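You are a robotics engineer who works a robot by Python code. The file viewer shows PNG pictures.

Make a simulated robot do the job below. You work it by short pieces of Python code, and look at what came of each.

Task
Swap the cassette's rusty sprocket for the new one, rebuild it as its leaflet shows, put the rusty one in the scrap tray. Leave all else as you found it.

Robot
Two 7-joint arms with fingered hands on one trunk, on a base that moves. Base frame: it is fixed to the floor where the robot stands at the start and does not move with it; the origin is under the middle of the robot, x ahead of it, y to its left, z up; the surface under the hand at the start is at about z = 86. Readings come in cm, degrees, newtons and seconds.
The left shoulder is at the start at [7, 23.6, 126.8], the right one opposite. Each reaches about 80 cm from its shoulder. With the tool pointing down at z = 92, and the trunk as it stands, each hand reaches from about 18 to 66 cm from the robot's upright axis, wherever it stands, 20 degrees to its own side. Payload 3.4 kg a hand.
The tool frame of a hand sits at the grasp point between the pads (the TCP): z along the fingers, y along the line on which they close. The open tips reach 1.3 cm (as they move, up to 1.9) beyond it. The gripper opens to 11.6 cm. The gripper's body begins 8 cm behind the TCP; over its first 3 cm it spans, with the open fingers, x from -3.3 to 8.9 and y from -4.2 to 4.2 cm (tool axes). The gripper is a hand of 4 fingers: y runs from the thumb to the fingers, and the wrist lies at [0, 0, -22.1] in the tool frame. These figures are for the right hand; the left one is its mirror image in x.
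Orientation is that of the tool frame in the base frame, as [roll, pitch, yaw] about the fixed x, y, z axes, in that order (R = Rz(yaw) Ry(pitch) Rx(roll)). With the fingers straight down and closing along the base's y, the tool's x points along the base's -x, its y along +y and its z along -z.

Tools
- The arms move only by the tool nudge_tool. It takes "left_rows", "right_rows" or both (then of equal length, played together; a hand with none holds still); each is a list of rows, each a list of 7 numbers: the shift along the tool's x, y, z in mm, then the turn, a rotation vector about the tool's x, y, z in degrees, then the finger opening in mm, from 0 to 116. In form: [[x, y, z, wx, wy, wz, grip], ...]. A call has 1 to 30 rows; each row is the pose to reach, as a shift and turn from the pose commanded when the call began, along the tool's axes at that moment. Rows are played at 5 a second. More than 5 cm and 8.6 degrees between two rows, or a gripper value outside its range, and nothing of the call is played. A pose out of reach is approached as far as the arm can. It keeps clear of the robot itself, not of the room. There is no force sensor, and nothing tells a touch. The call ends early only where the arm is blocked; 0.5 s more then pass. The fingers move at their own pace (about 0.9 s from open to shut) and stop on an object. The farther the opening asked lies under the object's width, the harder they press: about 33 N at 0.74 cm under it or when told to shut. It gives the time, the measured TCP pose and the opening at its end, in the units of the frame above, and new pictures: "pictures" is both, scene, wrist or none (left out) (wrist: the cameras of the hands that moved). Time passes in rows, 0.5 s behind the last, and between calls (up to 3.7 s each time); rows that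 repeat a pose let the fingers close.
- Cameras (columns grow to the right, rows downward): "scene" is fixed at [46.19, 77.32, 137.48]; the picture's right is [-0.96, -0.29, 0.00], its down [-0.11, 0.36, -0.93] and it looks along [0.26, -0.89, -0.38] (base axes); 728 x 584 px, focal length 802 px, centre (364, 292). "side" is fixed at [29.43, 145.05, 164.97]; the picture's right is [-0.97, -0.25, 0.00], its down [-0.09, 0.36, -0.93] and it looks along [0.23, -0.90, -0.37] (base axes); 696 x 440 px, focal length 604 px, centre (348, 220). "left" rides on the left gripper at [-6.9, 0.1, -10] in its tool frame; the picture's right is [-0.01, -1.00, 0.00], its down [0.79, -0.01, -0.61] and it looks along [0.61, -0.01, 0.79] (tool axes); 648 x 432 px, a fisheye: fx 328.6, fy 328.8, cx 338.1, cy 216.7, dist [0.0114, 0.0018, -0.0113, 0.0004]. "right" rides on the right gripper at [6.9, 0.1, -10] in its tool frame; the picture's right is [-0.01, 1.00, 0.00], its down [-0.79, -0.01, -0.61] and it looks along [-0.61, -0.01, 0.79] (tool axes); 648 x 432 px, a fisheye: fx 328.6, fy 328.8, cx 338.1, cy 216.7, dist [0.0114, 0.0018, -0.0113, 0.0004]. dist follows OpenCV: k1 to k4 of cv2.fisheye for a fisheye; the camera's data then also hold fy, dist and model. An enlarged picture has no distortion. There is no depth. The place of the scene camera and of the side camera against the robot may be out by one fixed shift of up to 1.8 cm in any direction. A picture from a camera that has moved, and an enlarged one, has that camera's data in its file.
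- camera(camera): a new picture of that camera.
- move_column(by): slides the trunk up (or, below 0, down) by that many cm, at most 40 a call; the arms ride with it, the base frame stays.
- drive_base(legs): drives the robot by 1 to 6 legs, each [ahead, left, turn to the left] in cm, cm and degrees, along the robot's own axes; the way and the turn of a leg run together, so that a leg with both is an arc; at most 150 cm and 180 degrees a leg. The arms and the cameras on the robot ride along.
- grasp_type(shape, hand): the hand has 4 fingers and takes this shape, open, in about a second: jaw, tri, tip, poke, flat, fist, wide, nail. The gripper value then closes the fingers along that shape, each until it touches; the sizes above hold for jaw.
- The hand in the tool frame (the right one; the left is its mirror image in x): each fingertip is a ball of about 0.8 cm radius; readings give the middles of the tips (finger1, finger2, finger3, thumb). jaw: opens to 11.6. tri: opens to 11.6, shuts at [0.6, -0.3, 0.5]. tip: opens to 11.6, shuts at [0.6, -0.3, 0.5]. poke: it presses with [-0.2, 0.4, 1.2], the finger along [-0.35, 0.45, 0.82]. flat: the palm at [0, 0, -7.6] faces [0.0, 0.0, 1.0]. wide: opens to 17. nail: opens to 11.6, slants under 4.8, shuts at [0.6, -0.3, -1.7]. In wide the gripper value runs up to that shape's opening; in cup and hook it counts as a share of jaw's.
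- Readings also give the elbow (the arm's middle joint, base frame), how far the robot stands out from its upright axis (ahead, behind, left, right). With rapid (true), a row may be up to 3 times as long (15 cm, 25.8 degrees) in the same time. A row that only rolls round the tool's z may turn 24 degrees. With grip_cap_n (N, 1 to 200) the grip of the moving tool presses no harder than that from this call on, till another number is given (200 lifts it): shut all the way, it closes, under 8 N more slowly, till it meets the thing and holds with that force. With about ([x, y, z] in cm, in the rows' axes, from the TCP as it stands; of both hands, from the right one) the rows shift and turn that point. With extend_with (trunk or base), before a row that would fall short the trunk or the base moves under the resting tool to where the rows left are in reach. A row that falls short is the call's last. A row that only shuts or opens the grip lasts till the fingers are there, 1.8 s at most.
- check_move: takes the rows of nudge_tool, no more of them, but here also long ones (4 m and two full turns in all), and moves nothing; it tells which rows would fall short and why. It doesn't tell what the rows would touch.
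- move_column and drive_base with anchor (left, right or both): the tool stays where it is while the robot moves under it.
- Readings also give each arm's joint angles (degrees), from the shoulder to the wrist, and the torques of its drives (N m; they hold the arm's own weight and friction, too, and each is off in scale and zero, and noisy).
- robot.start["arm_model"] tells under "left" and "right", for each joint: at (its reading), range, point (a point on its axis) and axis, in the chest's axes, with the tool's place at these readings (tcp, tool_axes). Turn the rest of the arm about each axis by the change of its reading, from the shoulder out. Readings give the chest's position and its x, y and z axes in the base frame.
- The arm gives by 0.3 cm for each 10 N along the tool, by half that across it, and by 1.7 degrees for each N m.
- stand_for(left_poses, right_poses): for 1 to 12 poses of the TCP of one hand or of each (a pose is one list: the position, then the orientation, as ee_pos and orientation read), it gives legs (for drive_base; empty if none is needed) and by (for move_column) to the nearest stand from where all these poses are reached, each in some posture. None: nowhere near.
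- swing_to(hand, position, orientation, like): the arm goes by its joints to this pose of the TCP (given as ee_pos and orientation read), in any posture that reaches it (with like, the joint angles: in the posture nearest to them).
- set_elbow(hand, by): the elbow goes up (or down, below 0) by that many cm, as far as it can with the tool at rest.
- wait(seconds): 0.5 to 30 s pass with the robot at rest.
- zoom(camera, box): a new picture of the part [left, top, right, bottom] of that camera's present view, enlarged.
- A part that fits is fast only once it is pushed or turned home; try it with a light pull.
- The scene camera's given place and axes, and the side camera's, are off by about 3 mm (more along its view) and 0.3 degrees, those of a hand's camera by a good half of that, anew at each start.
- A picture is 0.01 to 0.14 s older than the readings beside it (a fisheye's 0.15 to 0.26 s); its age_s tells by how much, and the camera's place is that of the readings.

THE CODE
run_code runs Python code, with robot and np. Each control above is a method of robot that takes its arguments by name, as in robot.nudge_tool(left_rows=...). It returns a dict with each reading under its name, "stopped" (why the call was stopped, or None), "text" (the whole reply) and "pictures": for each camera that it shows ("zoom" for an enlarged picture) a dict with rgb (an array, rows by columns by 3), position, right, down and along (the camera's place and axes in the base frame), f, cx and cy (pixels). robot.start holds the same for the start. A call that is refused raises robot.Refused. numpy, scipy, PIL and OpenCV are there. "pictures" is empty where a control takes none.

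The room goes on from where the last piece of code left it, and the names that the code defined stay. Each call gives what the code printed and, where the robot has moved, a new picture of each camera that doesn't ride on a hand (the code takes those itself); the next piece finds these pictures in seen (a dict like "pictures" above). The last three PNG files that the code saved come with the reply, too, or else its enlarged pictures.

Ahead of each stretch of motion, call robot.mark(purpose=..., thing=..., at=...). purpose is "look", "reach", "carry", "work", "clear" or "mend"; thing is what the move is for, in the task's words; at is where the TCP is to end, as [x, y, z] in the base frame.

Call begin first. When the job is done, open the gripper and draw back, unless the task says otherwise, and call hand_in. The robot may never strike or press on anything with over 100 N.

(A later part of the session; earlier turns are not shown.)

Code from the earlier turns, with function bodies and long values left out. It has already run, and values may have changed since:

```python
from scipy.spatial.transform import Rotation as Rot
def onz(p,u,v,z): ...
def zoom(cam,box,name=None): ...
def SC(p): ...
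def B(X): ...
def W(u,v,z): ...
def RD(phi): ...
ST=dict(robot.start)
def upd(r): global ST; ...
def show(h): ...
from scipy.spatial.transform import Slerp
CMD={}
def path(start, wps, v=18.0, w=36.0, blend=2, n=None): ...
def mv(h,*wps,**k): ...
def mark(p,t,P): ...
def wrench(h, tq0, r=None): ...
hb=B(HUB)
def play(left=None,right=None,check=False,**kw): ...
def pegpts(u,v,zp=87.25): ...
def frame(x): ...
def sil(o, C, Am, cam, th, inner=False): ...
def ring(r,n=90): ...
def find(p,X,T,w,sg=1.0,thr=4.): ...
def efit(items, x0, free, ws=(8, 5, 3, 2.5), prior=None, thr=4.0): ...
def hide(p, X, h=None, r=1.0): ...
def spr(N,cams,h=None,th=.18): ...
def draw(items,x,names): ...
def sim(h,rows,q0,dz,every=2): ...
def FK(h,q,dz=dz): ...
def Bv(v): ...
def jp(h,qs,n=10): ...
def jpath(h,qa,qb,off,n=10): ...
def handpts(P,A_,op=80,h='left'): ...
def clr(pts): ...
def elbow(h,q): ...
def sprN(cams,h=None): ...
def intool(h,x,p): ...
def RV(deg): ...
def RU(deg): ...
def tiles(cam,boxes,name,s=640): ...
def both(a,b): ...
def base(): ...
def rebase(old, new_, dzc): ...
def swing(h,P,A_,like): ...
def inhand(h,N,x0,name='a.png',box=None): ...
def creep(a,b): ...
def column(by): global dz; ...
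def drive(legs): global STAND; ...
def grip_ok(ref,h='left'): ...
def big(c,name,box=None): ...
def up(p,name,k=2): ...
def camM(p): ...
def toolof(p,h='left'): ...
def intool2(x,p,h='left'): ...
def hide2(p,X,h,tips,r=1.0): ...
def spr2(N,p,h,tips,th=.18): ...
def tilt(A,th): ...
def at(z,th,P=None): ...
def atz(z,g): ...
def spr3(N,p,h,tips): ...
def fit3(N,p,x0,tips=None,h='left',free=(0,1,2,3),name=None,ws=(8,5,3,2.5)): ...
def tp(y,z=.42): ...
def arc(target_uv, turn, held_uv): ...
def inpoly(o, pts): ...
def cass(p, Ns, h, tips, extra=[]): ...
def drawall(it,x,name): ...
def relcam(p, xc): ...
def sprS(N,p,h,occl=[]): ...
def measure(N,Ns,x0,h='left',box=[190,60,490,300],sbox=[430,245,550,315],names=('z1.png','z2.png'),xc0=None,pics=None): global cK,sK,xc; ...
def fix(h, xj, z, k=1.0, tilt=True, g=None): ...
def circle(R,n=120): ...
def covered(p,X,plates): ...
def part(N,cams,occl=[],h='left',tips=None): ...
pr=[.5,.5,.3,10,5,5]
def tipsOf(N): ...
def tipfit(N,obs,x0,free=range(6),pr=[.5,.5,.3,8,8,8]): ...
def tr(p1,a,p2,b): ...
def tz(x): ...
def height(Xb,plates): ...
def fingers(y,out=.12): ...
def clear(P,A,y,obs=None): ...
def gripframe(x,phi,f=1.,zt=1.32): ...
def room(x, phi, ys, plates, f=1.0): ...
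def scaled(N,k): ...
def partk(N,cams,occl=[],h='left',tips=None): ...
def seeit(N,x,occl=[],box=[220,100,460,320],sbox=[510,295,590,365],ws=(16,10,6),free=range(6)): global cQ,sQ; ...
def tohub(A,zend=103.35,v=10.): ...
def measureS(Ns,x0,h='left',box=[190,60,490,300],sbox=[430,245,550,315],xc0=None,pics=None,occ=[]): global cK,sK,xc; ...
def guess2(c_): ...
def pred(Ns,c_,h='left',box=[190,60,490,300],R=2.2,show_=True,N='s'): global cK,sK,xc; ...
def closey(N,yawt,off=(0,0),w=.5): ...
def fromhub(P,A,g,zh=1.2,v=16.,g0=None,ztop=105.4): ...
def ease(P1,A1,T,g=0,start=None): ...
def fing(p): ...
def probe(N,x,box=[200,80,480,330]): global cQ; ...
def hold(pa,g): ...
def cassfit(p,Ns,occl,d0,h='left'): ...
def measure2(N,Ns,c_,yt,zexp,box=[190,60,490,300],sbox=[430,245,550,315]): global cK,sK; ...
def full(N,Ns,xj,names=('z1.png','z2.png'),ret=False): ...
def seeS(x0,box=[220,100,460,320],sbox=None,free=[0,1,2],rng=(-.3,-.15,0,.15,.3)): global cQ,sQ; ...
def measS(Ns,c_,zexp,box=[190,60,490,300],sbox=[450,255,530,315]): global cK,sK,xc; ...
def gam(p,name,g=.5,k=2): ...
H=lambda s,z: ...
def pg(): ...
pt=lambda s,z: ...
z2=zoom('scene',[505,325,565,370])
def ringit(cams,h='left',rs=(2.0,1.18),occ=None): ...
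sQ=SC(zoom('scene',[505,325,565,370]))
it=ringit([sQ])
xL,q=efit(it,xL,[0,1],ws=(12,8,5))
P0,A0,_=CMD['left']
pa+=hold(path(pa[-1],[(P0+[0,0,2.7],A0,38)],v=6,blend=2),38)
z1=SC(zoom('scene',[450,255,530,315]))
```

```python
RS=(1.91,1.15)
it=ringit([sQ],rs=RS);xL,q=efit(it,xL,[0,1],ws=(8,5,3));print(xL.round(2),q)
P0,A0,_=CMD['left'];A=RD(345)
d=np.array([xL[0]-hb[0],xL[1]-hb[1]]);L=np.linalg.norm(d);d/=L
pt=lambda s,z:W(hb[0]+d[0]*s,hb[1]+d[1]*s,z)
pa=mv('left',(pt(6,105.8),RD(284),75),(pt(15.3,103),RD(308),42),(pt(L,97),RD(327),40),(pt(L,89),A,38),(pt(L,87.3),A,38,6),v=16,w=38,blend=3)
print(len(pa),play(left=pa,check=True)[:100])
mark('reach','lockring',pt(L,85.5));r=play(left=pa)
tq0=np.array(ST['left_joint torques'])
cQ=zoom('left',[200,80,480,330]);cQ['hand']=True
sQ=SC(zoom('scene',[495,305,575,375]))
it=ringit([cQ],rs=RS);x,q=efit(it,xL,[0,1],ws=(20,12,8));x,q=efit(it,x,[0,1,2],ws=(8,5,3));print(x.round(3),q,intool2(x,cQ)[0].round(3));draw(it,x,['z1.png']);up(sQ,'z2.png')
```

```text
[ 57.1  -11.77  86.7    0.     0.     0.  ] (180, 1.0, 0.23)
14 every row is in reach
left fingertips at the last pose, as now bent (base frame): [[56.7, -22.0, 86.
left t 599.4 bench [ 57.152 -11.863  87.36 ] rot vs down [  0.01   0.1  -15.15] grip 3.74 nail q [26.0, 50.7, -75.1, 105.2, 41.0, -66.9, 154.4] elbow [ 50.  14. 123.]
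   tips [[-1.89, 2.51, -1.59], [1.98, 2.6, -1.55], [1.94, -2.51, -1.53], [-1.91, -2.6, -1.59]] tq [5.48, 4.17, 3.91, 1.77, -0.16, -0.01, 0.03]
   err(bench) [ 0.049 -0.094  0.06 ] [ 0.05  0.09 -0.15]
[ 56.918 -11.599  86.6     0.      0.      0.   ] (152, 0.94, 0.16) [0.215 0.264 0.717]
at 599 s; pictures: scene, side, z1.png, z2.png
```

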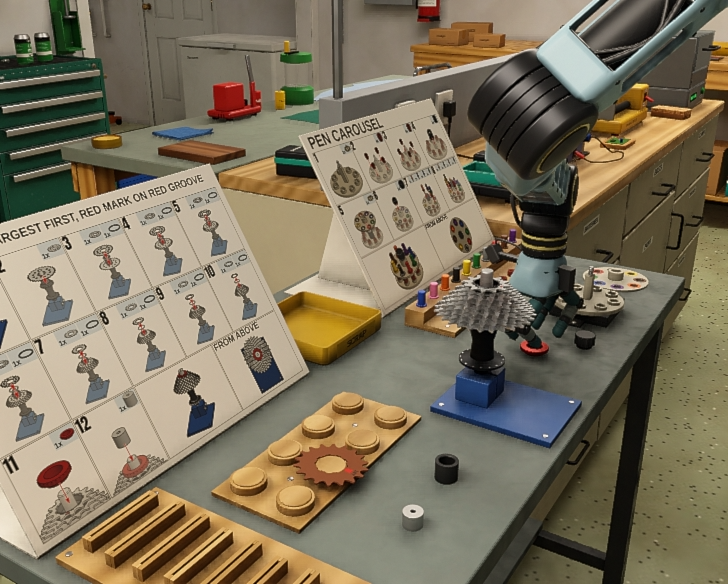

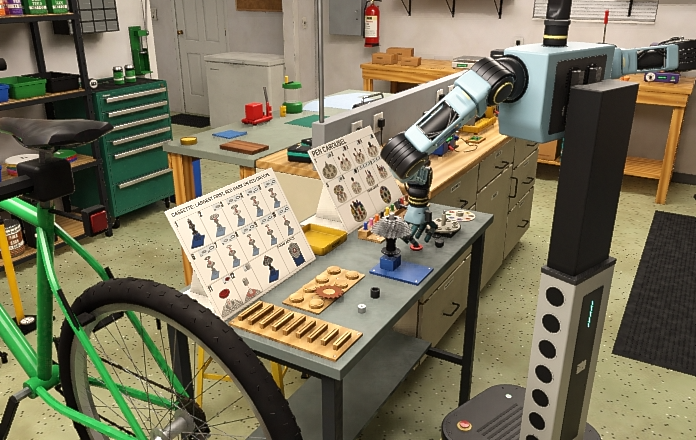

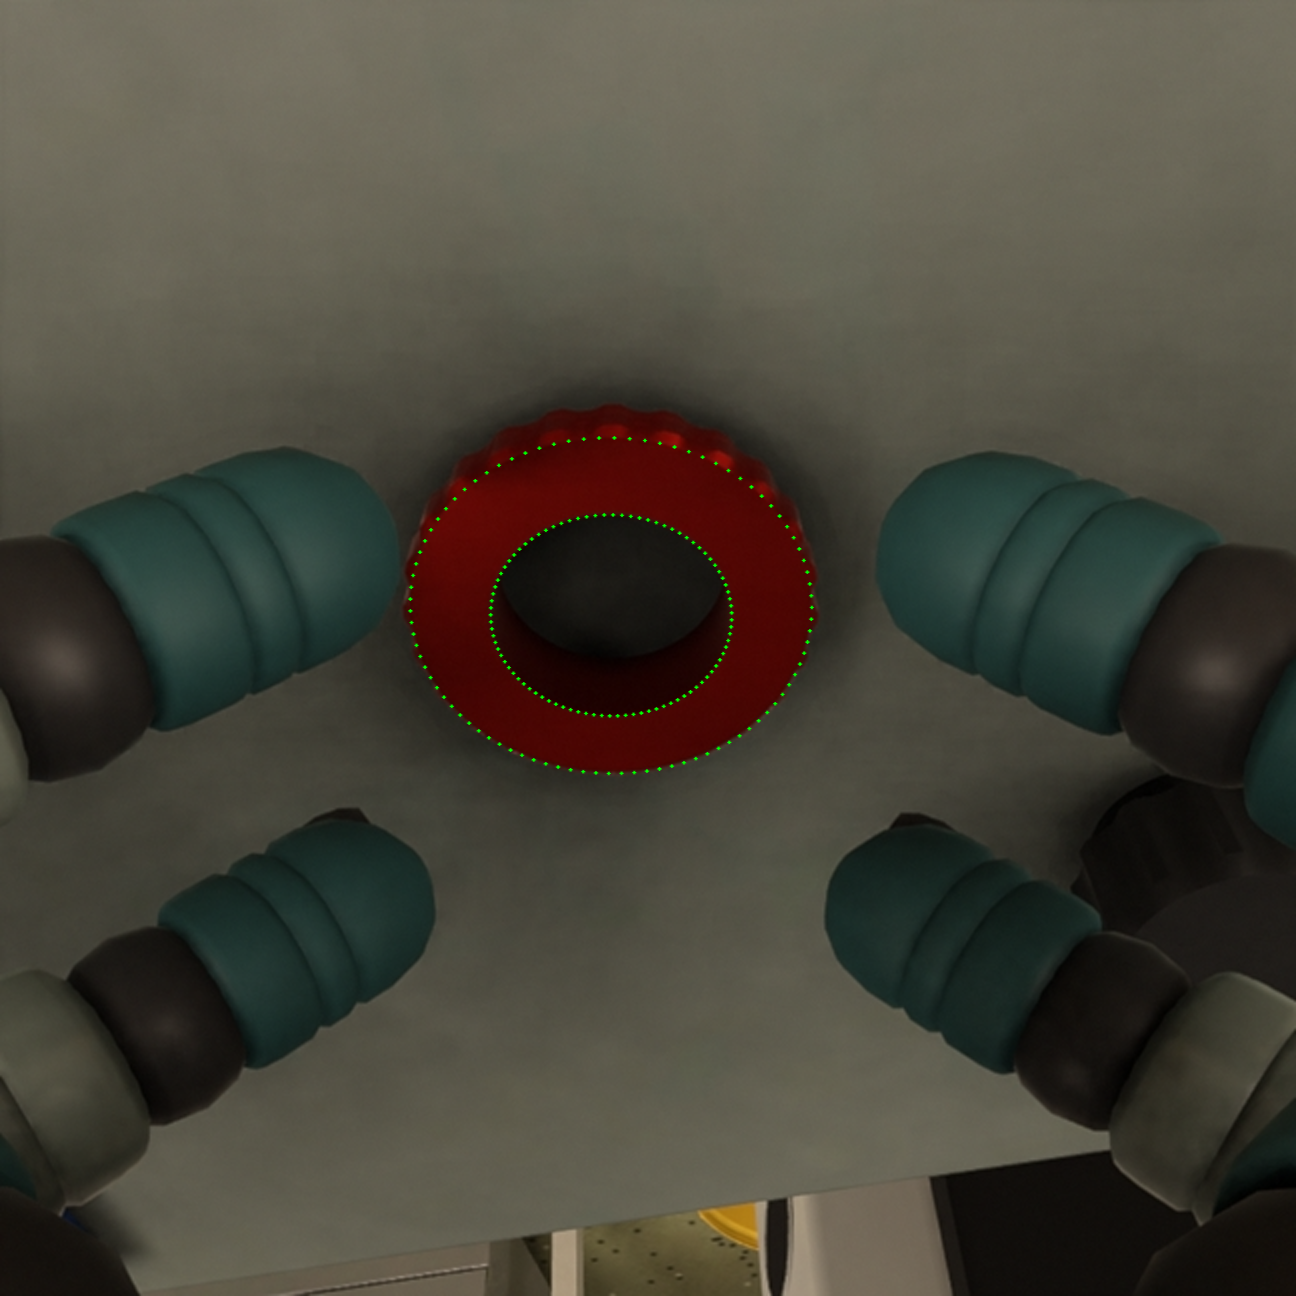

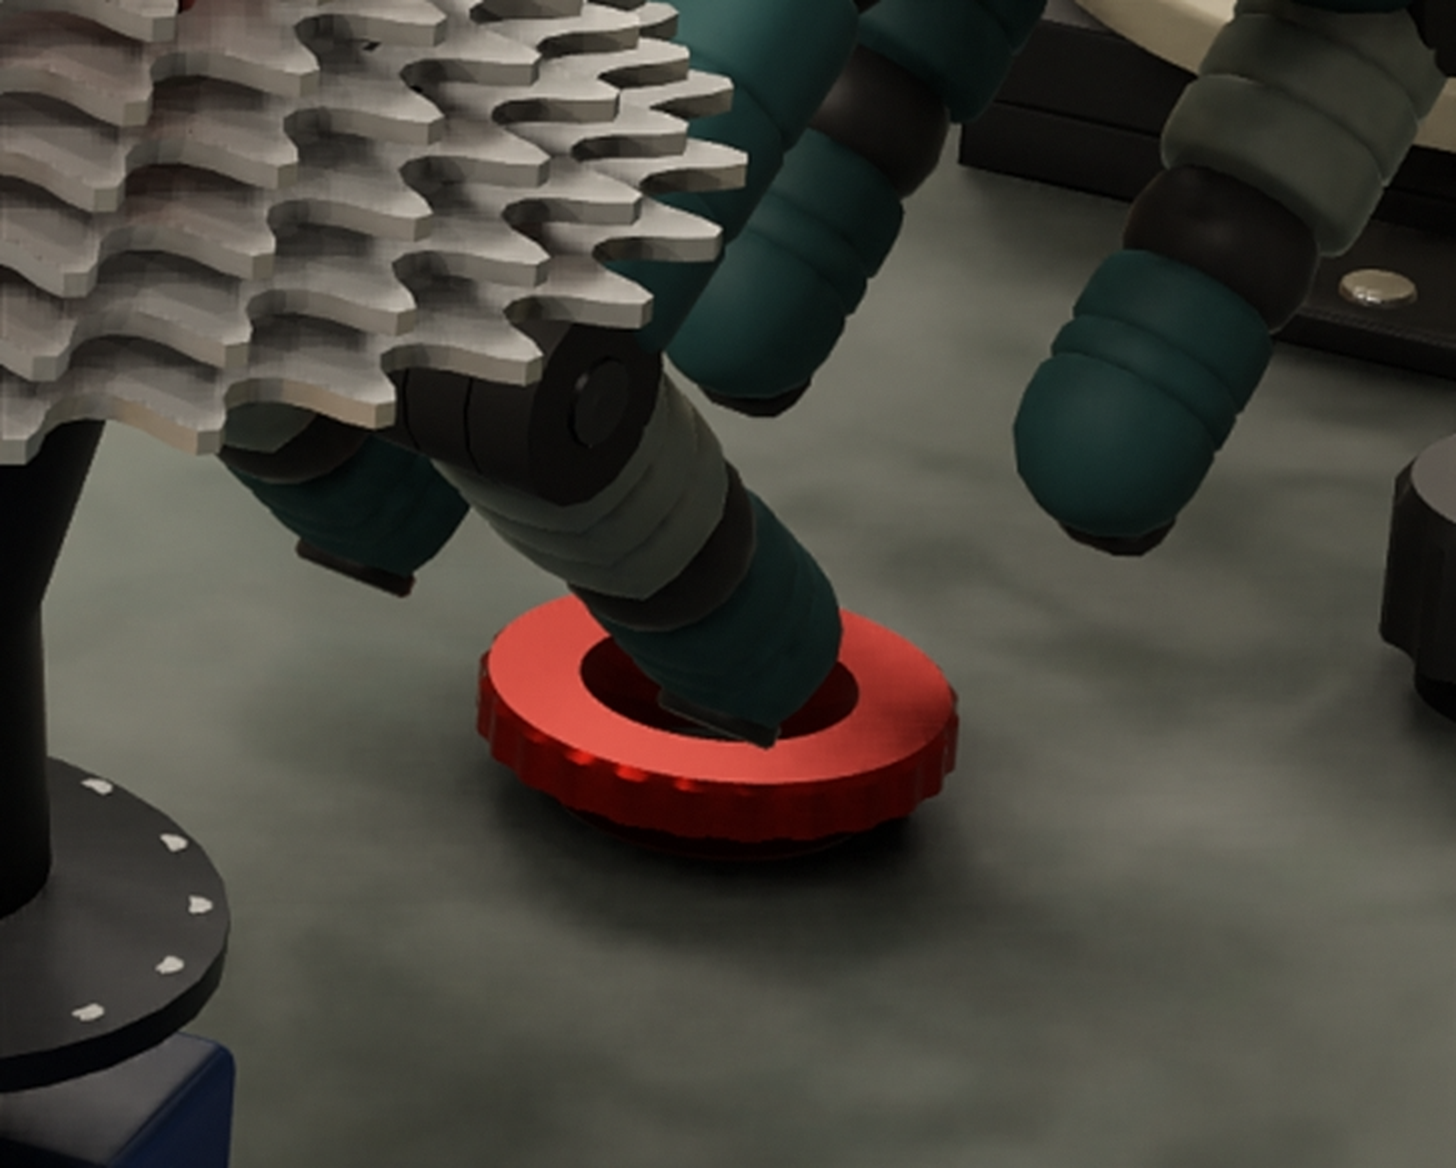

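```python
cl=intool2(x,cQ)[0];P0,A0,_=CMD['left'];Pg=P0+A0@(cl-np.array([.08,0,-1.45]));print(B(Pg))
pa=mv('left',(P0+A0@np.array([cl[0]-.08,cl[1],.8]),A0,36),(Pg,A0,33),v=3.5,blend=2);pa.append(pa[-1])
r=play(left=pa);print(wrench('left',tq0))
def occL(p,X):
    return hide2(p,X,'left',ST['left_fingertips']) if p.get('hand') else hide(p,X,'left')
def seeL(c0,sbox=None,box=[200,100,480,350],ws=(14,10,6)):
    global cQ,sQ
    cQ=zoom('left',box);cQ['hand']=True;P_,A_=toolof(cQ);x0=np.r_[B(P_+A_@np.array(c0)),0,0,0]
    it=ringit([cQ],rs=RS,occ=occL);x,q=efit(it,x0,[0,1,2],ws=ws,prior=pr);x,q=efit(it,x,[0,1,2,4,5],ws=(6,4,3),prior=pr)
    c,Am=intool2(x,cQ);print('t',ST['t'],x.round(3),q,'tool',c.round(3),'n',Am[:2,2].round(3));draw(it,x,['z1.png'])
    if sbox: sQ=SC(zoom('scene',sbox));up(sQ,'z2.png')
    return x,c
x,cl=seeL([.08,0,-1.45],[495,305,575,375])
```

```text
[ 57.041 -11.479  85.133]
left t 600.6 bench [ 57.007 -11.602  85.21 ] rot vs down [ -0.1    0.01 -15.15] grip 3.21 nail q [24.6, 48.9, -75.5, 100.9, 39.8, -64.0, 153.3] elbow [ 50.  14. 123.]
   tips [[-1.86, 2.44, -1.73], [1.91, 2.34, -1.64], [1.89, -2.37, -1.67], [-1.94, -2.42, -1.7]] tq [4.49, 4.09, 2.96, 1.91, -0.04, 0.02, -0.01]
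   err(bench) [-0.034 -0.124  0.077] [-0.09  0.05 -0.15]
[-1.26 -0.41 -1.65 -0.01 -0.12 -0.04]
t 600.6 [ 57.04  -11.614  86.693   0.      0.206  -0.456] (149, 0.99, 0.22) tool [ 0.027 -0.034 -1.515] n [ 0.008 -0.005]
at 601 s; pictures: scene, side, z1.png, z2.png
```

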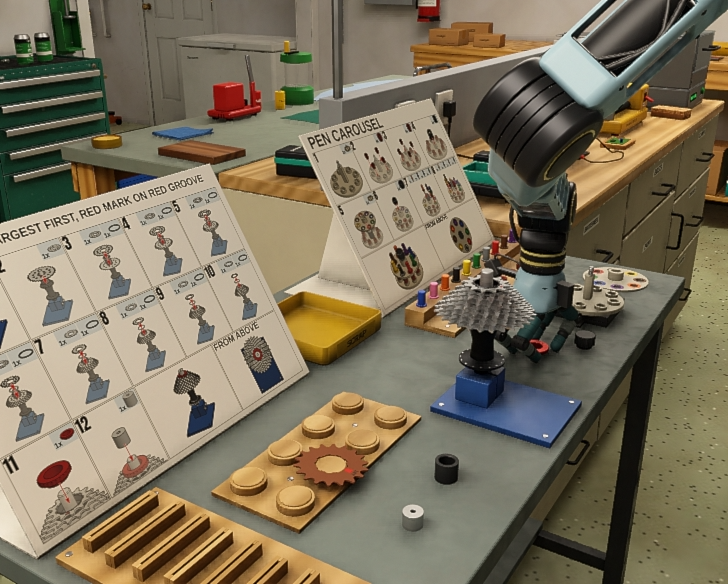

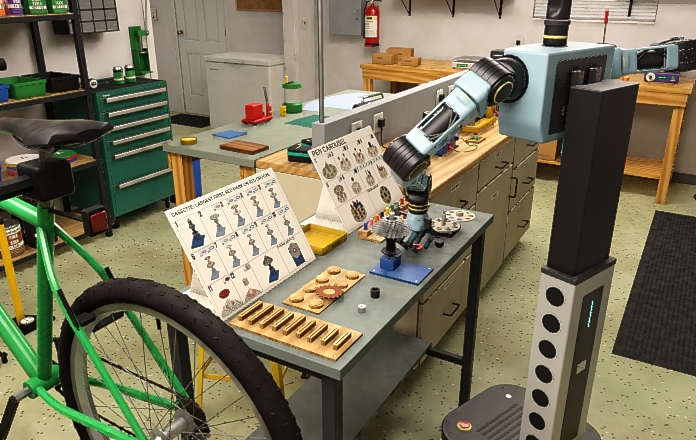

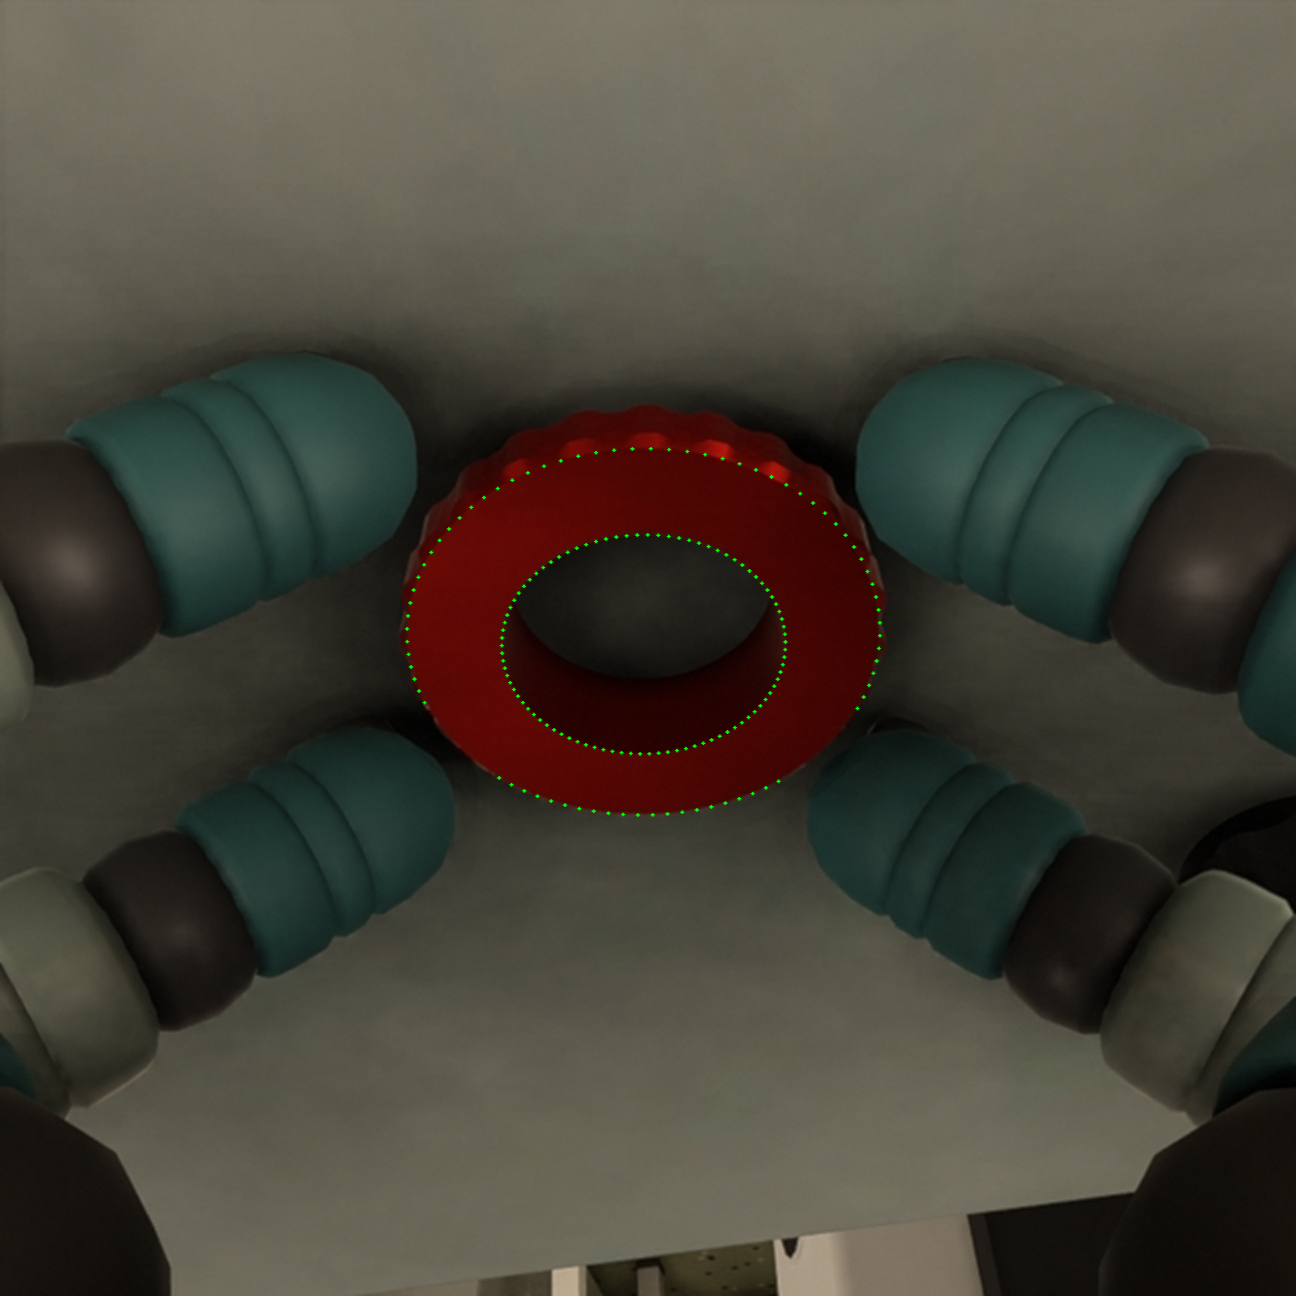

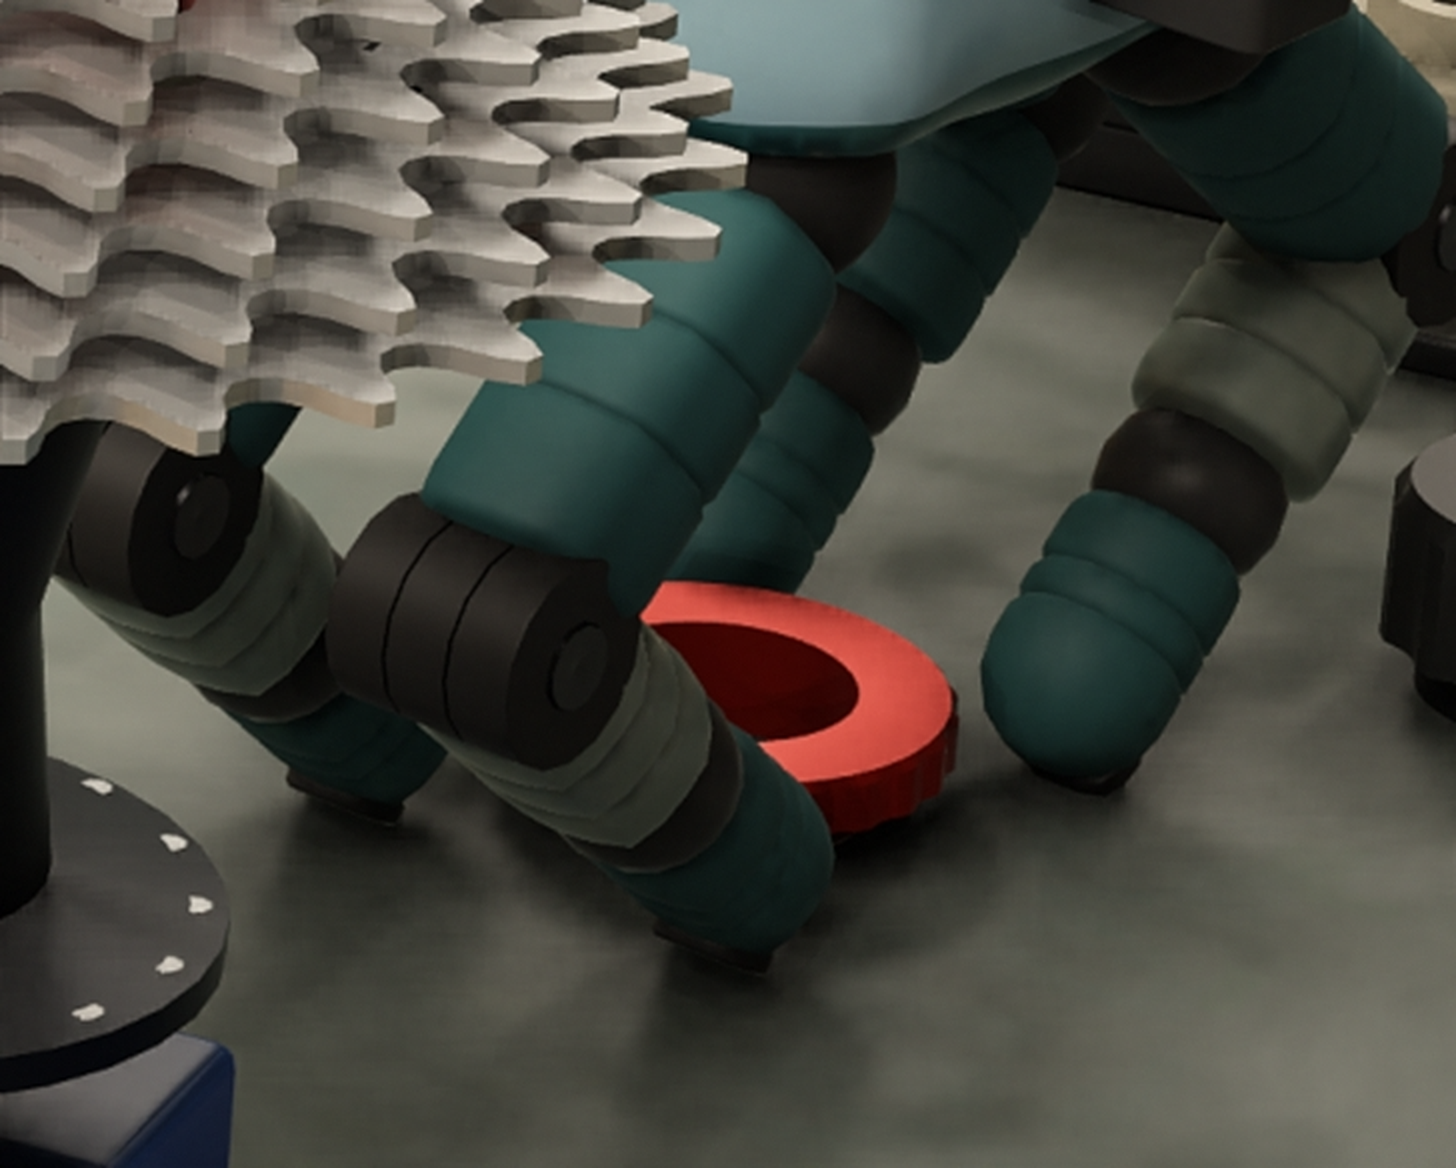

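```python
P0,A0,_=CMD['left']
r=play(left=[[P0,A0,27.],[P0,A0,22.],[P0,A0,0.],[P0,A0,0.]],grip_cap_n=15)
x,cl=seeL(cl,ws=(8,6))
P1=P0+np.array([0,0,1.2]);mark('carry','lockring',P1)
r=play(left=ease(P1,A0,.8,0));x,cl=seeL(cl,ws=(8,6))
upd(robot.wait(seconds=1.0));x,cl=seeL(cl,[495,305,575,375],ws=(8,6))
```

```text
left t 601.8 bench [ 56.955 -11.638  85.06 ] rot vs down [ -0.1    0.01 -15.15] grip 2.27 nail q [24.6, 48.7, -75.5, 100.7, 39.7, -63.8, 153.3] elbow [ 50.  14. 123.]
   tips [[-1.87, 1.6, -2.02], [1.86, 1.45, -2.09], [1.91, -1.62, -2.2], [-1.89, -1.78, -1.98]] tq [5.69, 4.65, 3.74, 2.18, -0.04, -0.04, -0.03]
   err(bench) [-0.086 -0.159 -0.073] [-0.09  0.05 -0.15]
t 601.8 [ 56.923 -11.634  86.82    0.      1.557   2.404] (117, 0.99, 0.22) tool [ 0.009 -0.038 -1.809] n [-0.046 -0.015]
left t 603.2 bench [ 56.884 -11.533  86.33 ] rot vs down [ -0.1    0.01 -15.15] grip 2.23 nail q [24.9, 50.0, -74.9, 103.3, 40.2, -65.5, 153.7] elbow [ 50.  15. 123.]
   tips [[-1.9, 1.52, -2.12], [1.86, 1.45, -2.09], [1.91, -1.62, -2.2], [-1.91, -1.81, -2.01]] tq [6.52, 4.26, 3.51, 2.05, -0.05, -0.01, -0.06]
   err(bench) [-0.157 -0.054 -0.003] [-0.09  0.05 -0.15]
t 603.2 [ 57.04  -11.751  88.098   0.     -0.337   4.913] (83, 0.95, 0.23) tool [ 0.002 -0.017 -1.745] n [-0.081  0.027]
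t 604.2 [ 57.043 -11.747  88.089   0.     -0.272   4.828] (75, 0.96, 0.19) tool [ 0.008 -0.019 -1.734] n [-0.079  0.026]
at 604 s; pictures: scene, side, z1.png, z2.png
```

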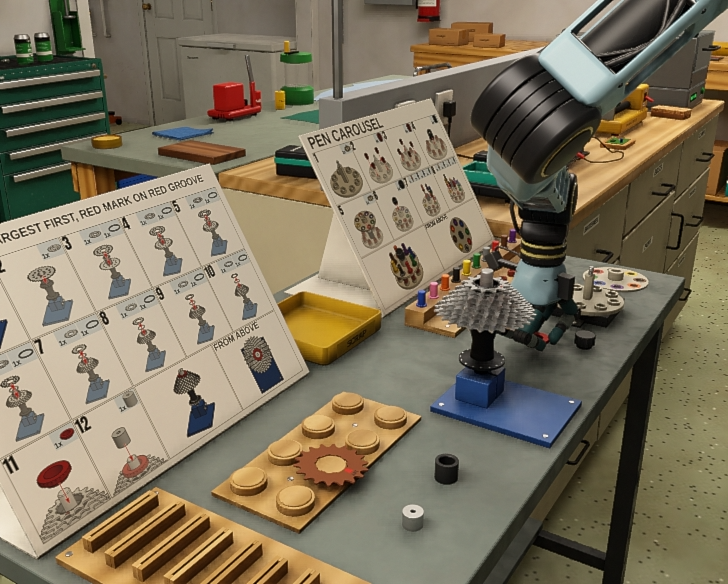

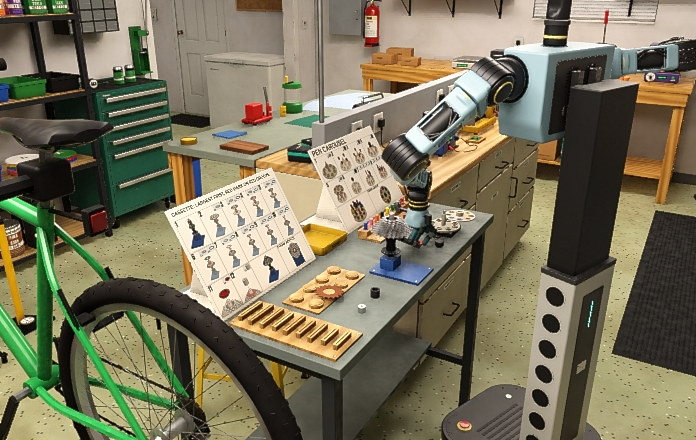

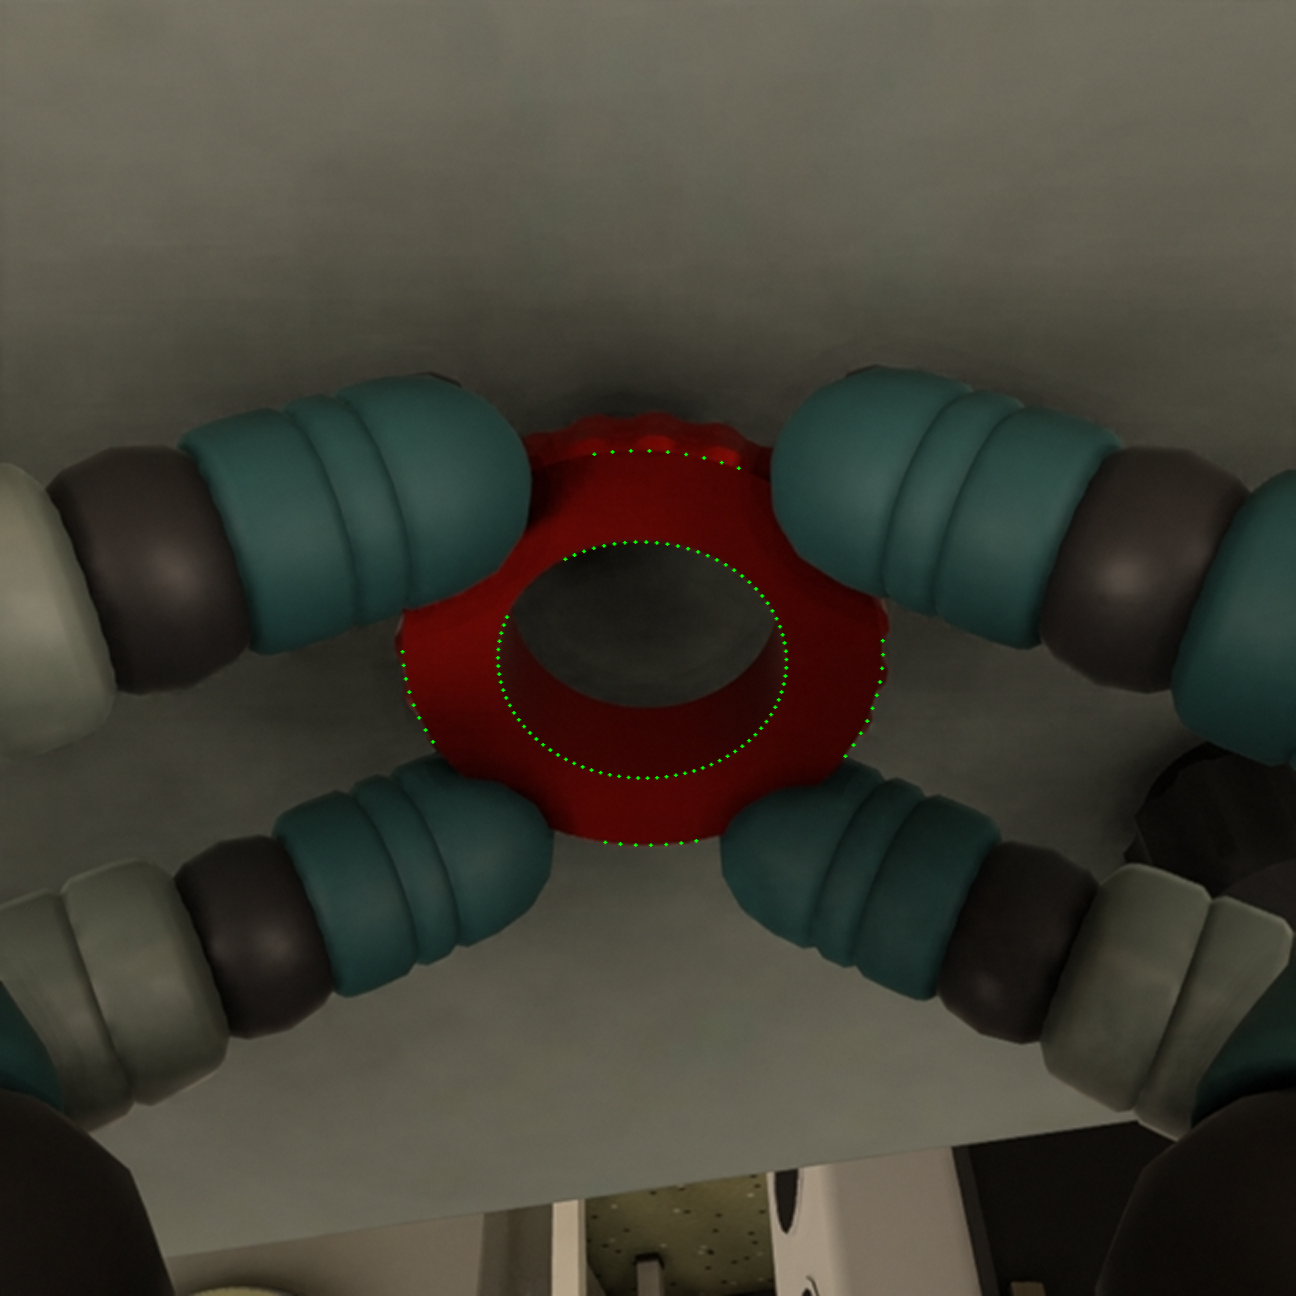

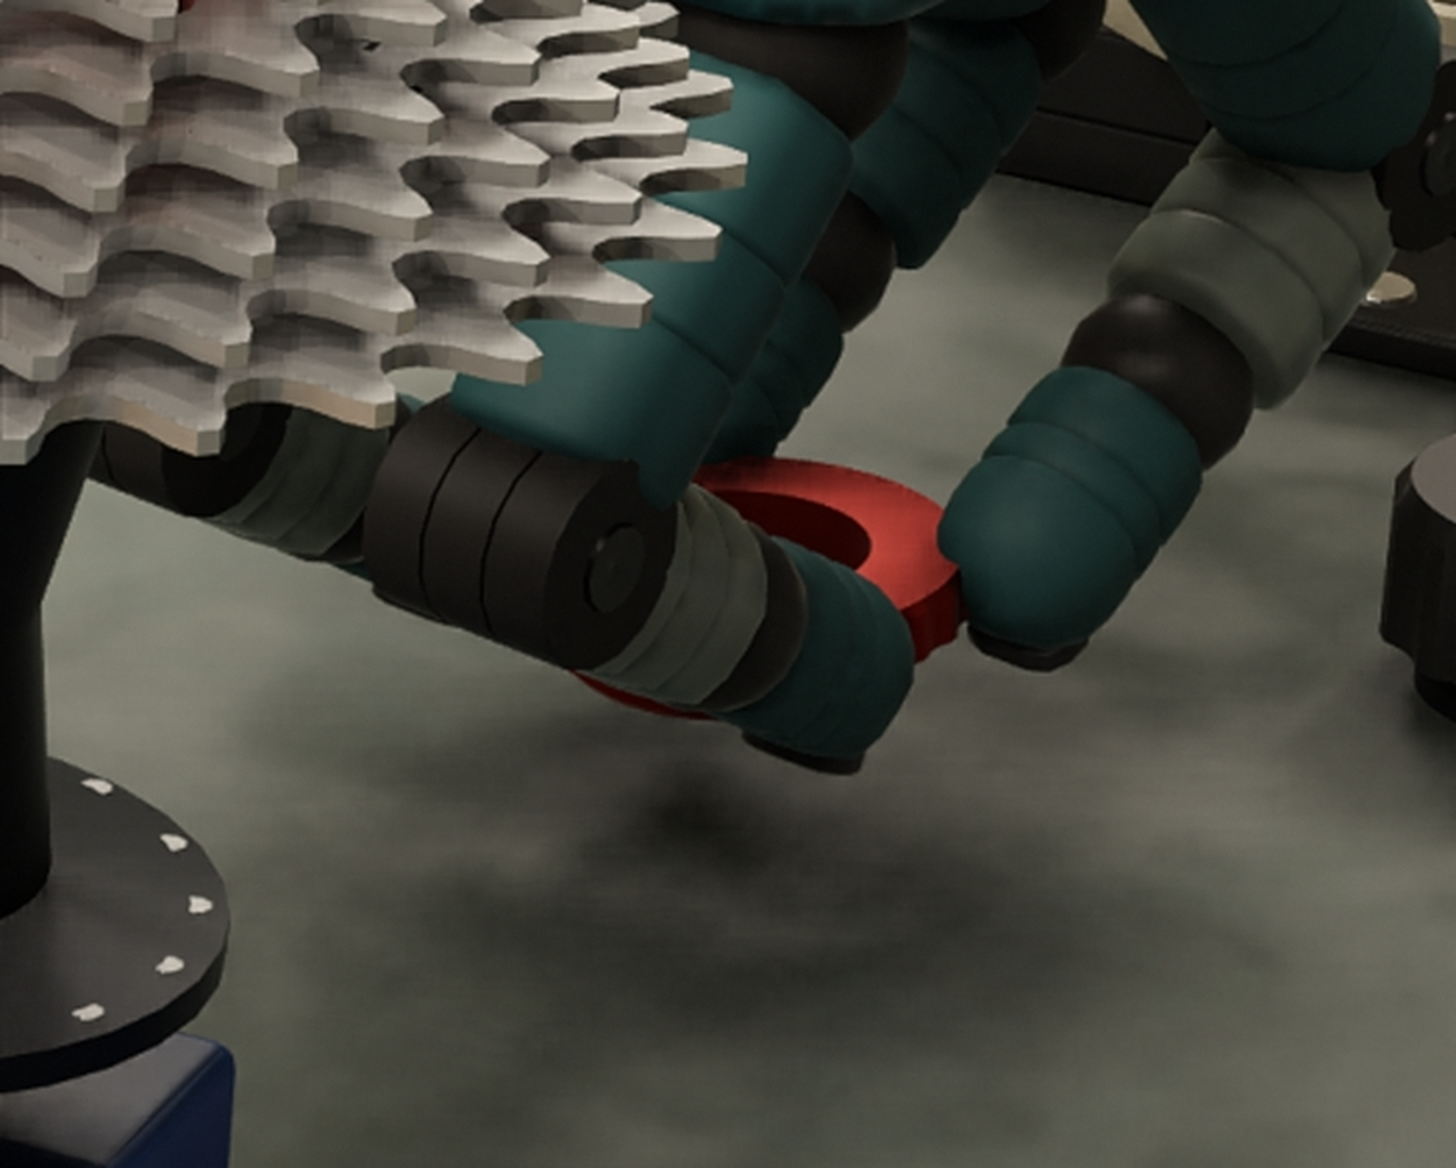

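```python
def level(A,n):
    m=A@n;ax=np.cross(m,[0,0,1.]);return Rot.from_rotvec(ax/np.linalg.norm(ax)*np.arcsin(np.linalg.norm(ax))).as_matrix()@A
nL=intool2(x,cQ)[1][:,2];A=level(RD(368),nL);off=-(A@cl);print(nL.round(3),B(W(0,0,0)+off))
b=B(CMD['left'][0]);d=np.array([b[0]-hb[0],b[1]-hb[1]]);L=np.linalg.norm(d);d/=L
pt=lambda s,z:W(hb[0]+d[0]*s,hb[1]+d[1]*s,z)+off   # z: top of the ring
A0=CMD['left'][1];Am=lambda f:Slerp([0,1],Rot.from_matrix([A0,A]))(f).as_matrix()
pa=hold(mv('left',(pt(L,91),A0,0,6),(pt(15.5,101),Am(.4),0),(pt(8,105.6),Am(.8),0),(pt(0,105.6),A,0,8),(pt(0,105.0),A,0,3),(pt(0,102.8),A,0,3.5),v=10,w=30,blend=4),0)
print(len(pa),play(left=pa,check=True)[:100])
mark('carry','lockring',pa[-1][0]);r=play(left=pa);tq0=np.array(ST['left_joint torques'])
x,cl=seeL(cl,[440,245,540,320],ws=(8,6))
sK=sQ;it=ringit([sK],rs=RS,occ=occL);xs,q=efit(it,x,[0,1],ws=(12,8,5));print(xs.round(3),q)
```

```text
[-0.079  0.026 -0.997] [ 0.136  0.083 -1.727]
25 every row is in reach
left fingertips at the last pose, as now bent (base frame): [[59.0, -9.6, 103.
left t 609.7 bench [ 57.919   4.854 101.28 ] rot vs down [ 1.52 -4.61  7.99] grip 1.88 nail q [22.5, 98.6, -67.0, 134.5, 55.5, -54.0, 168.8] elbow [ 44.  25. 142.]
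   tips [[-1.86, 1.59, -1.97], [1.92, 1.26, -1.96], [1.81, -1.43, -2.0], [-1.95, -1.66, -1.93]] tq [1.07, 7.14, 2.48, 0.35, 0.03, 0.15, -0.01]
   err(bench) [-0.028 -0.095  0.207] [-0.3  -0.11 -0.01]
t 609.7 [ 57.942   4.68  102.808   0.      7.52    3.406] (66, 0.94, 0.23) tool [-0.06  -0.028 -1.497] n [-0.119 -0.115]
[ 57.876   4.911 102.808   0.      7.52    3.406] (31, 0.94, 0.19)
at 610 s; pictures: scene, side, z1.png, z2.png
```

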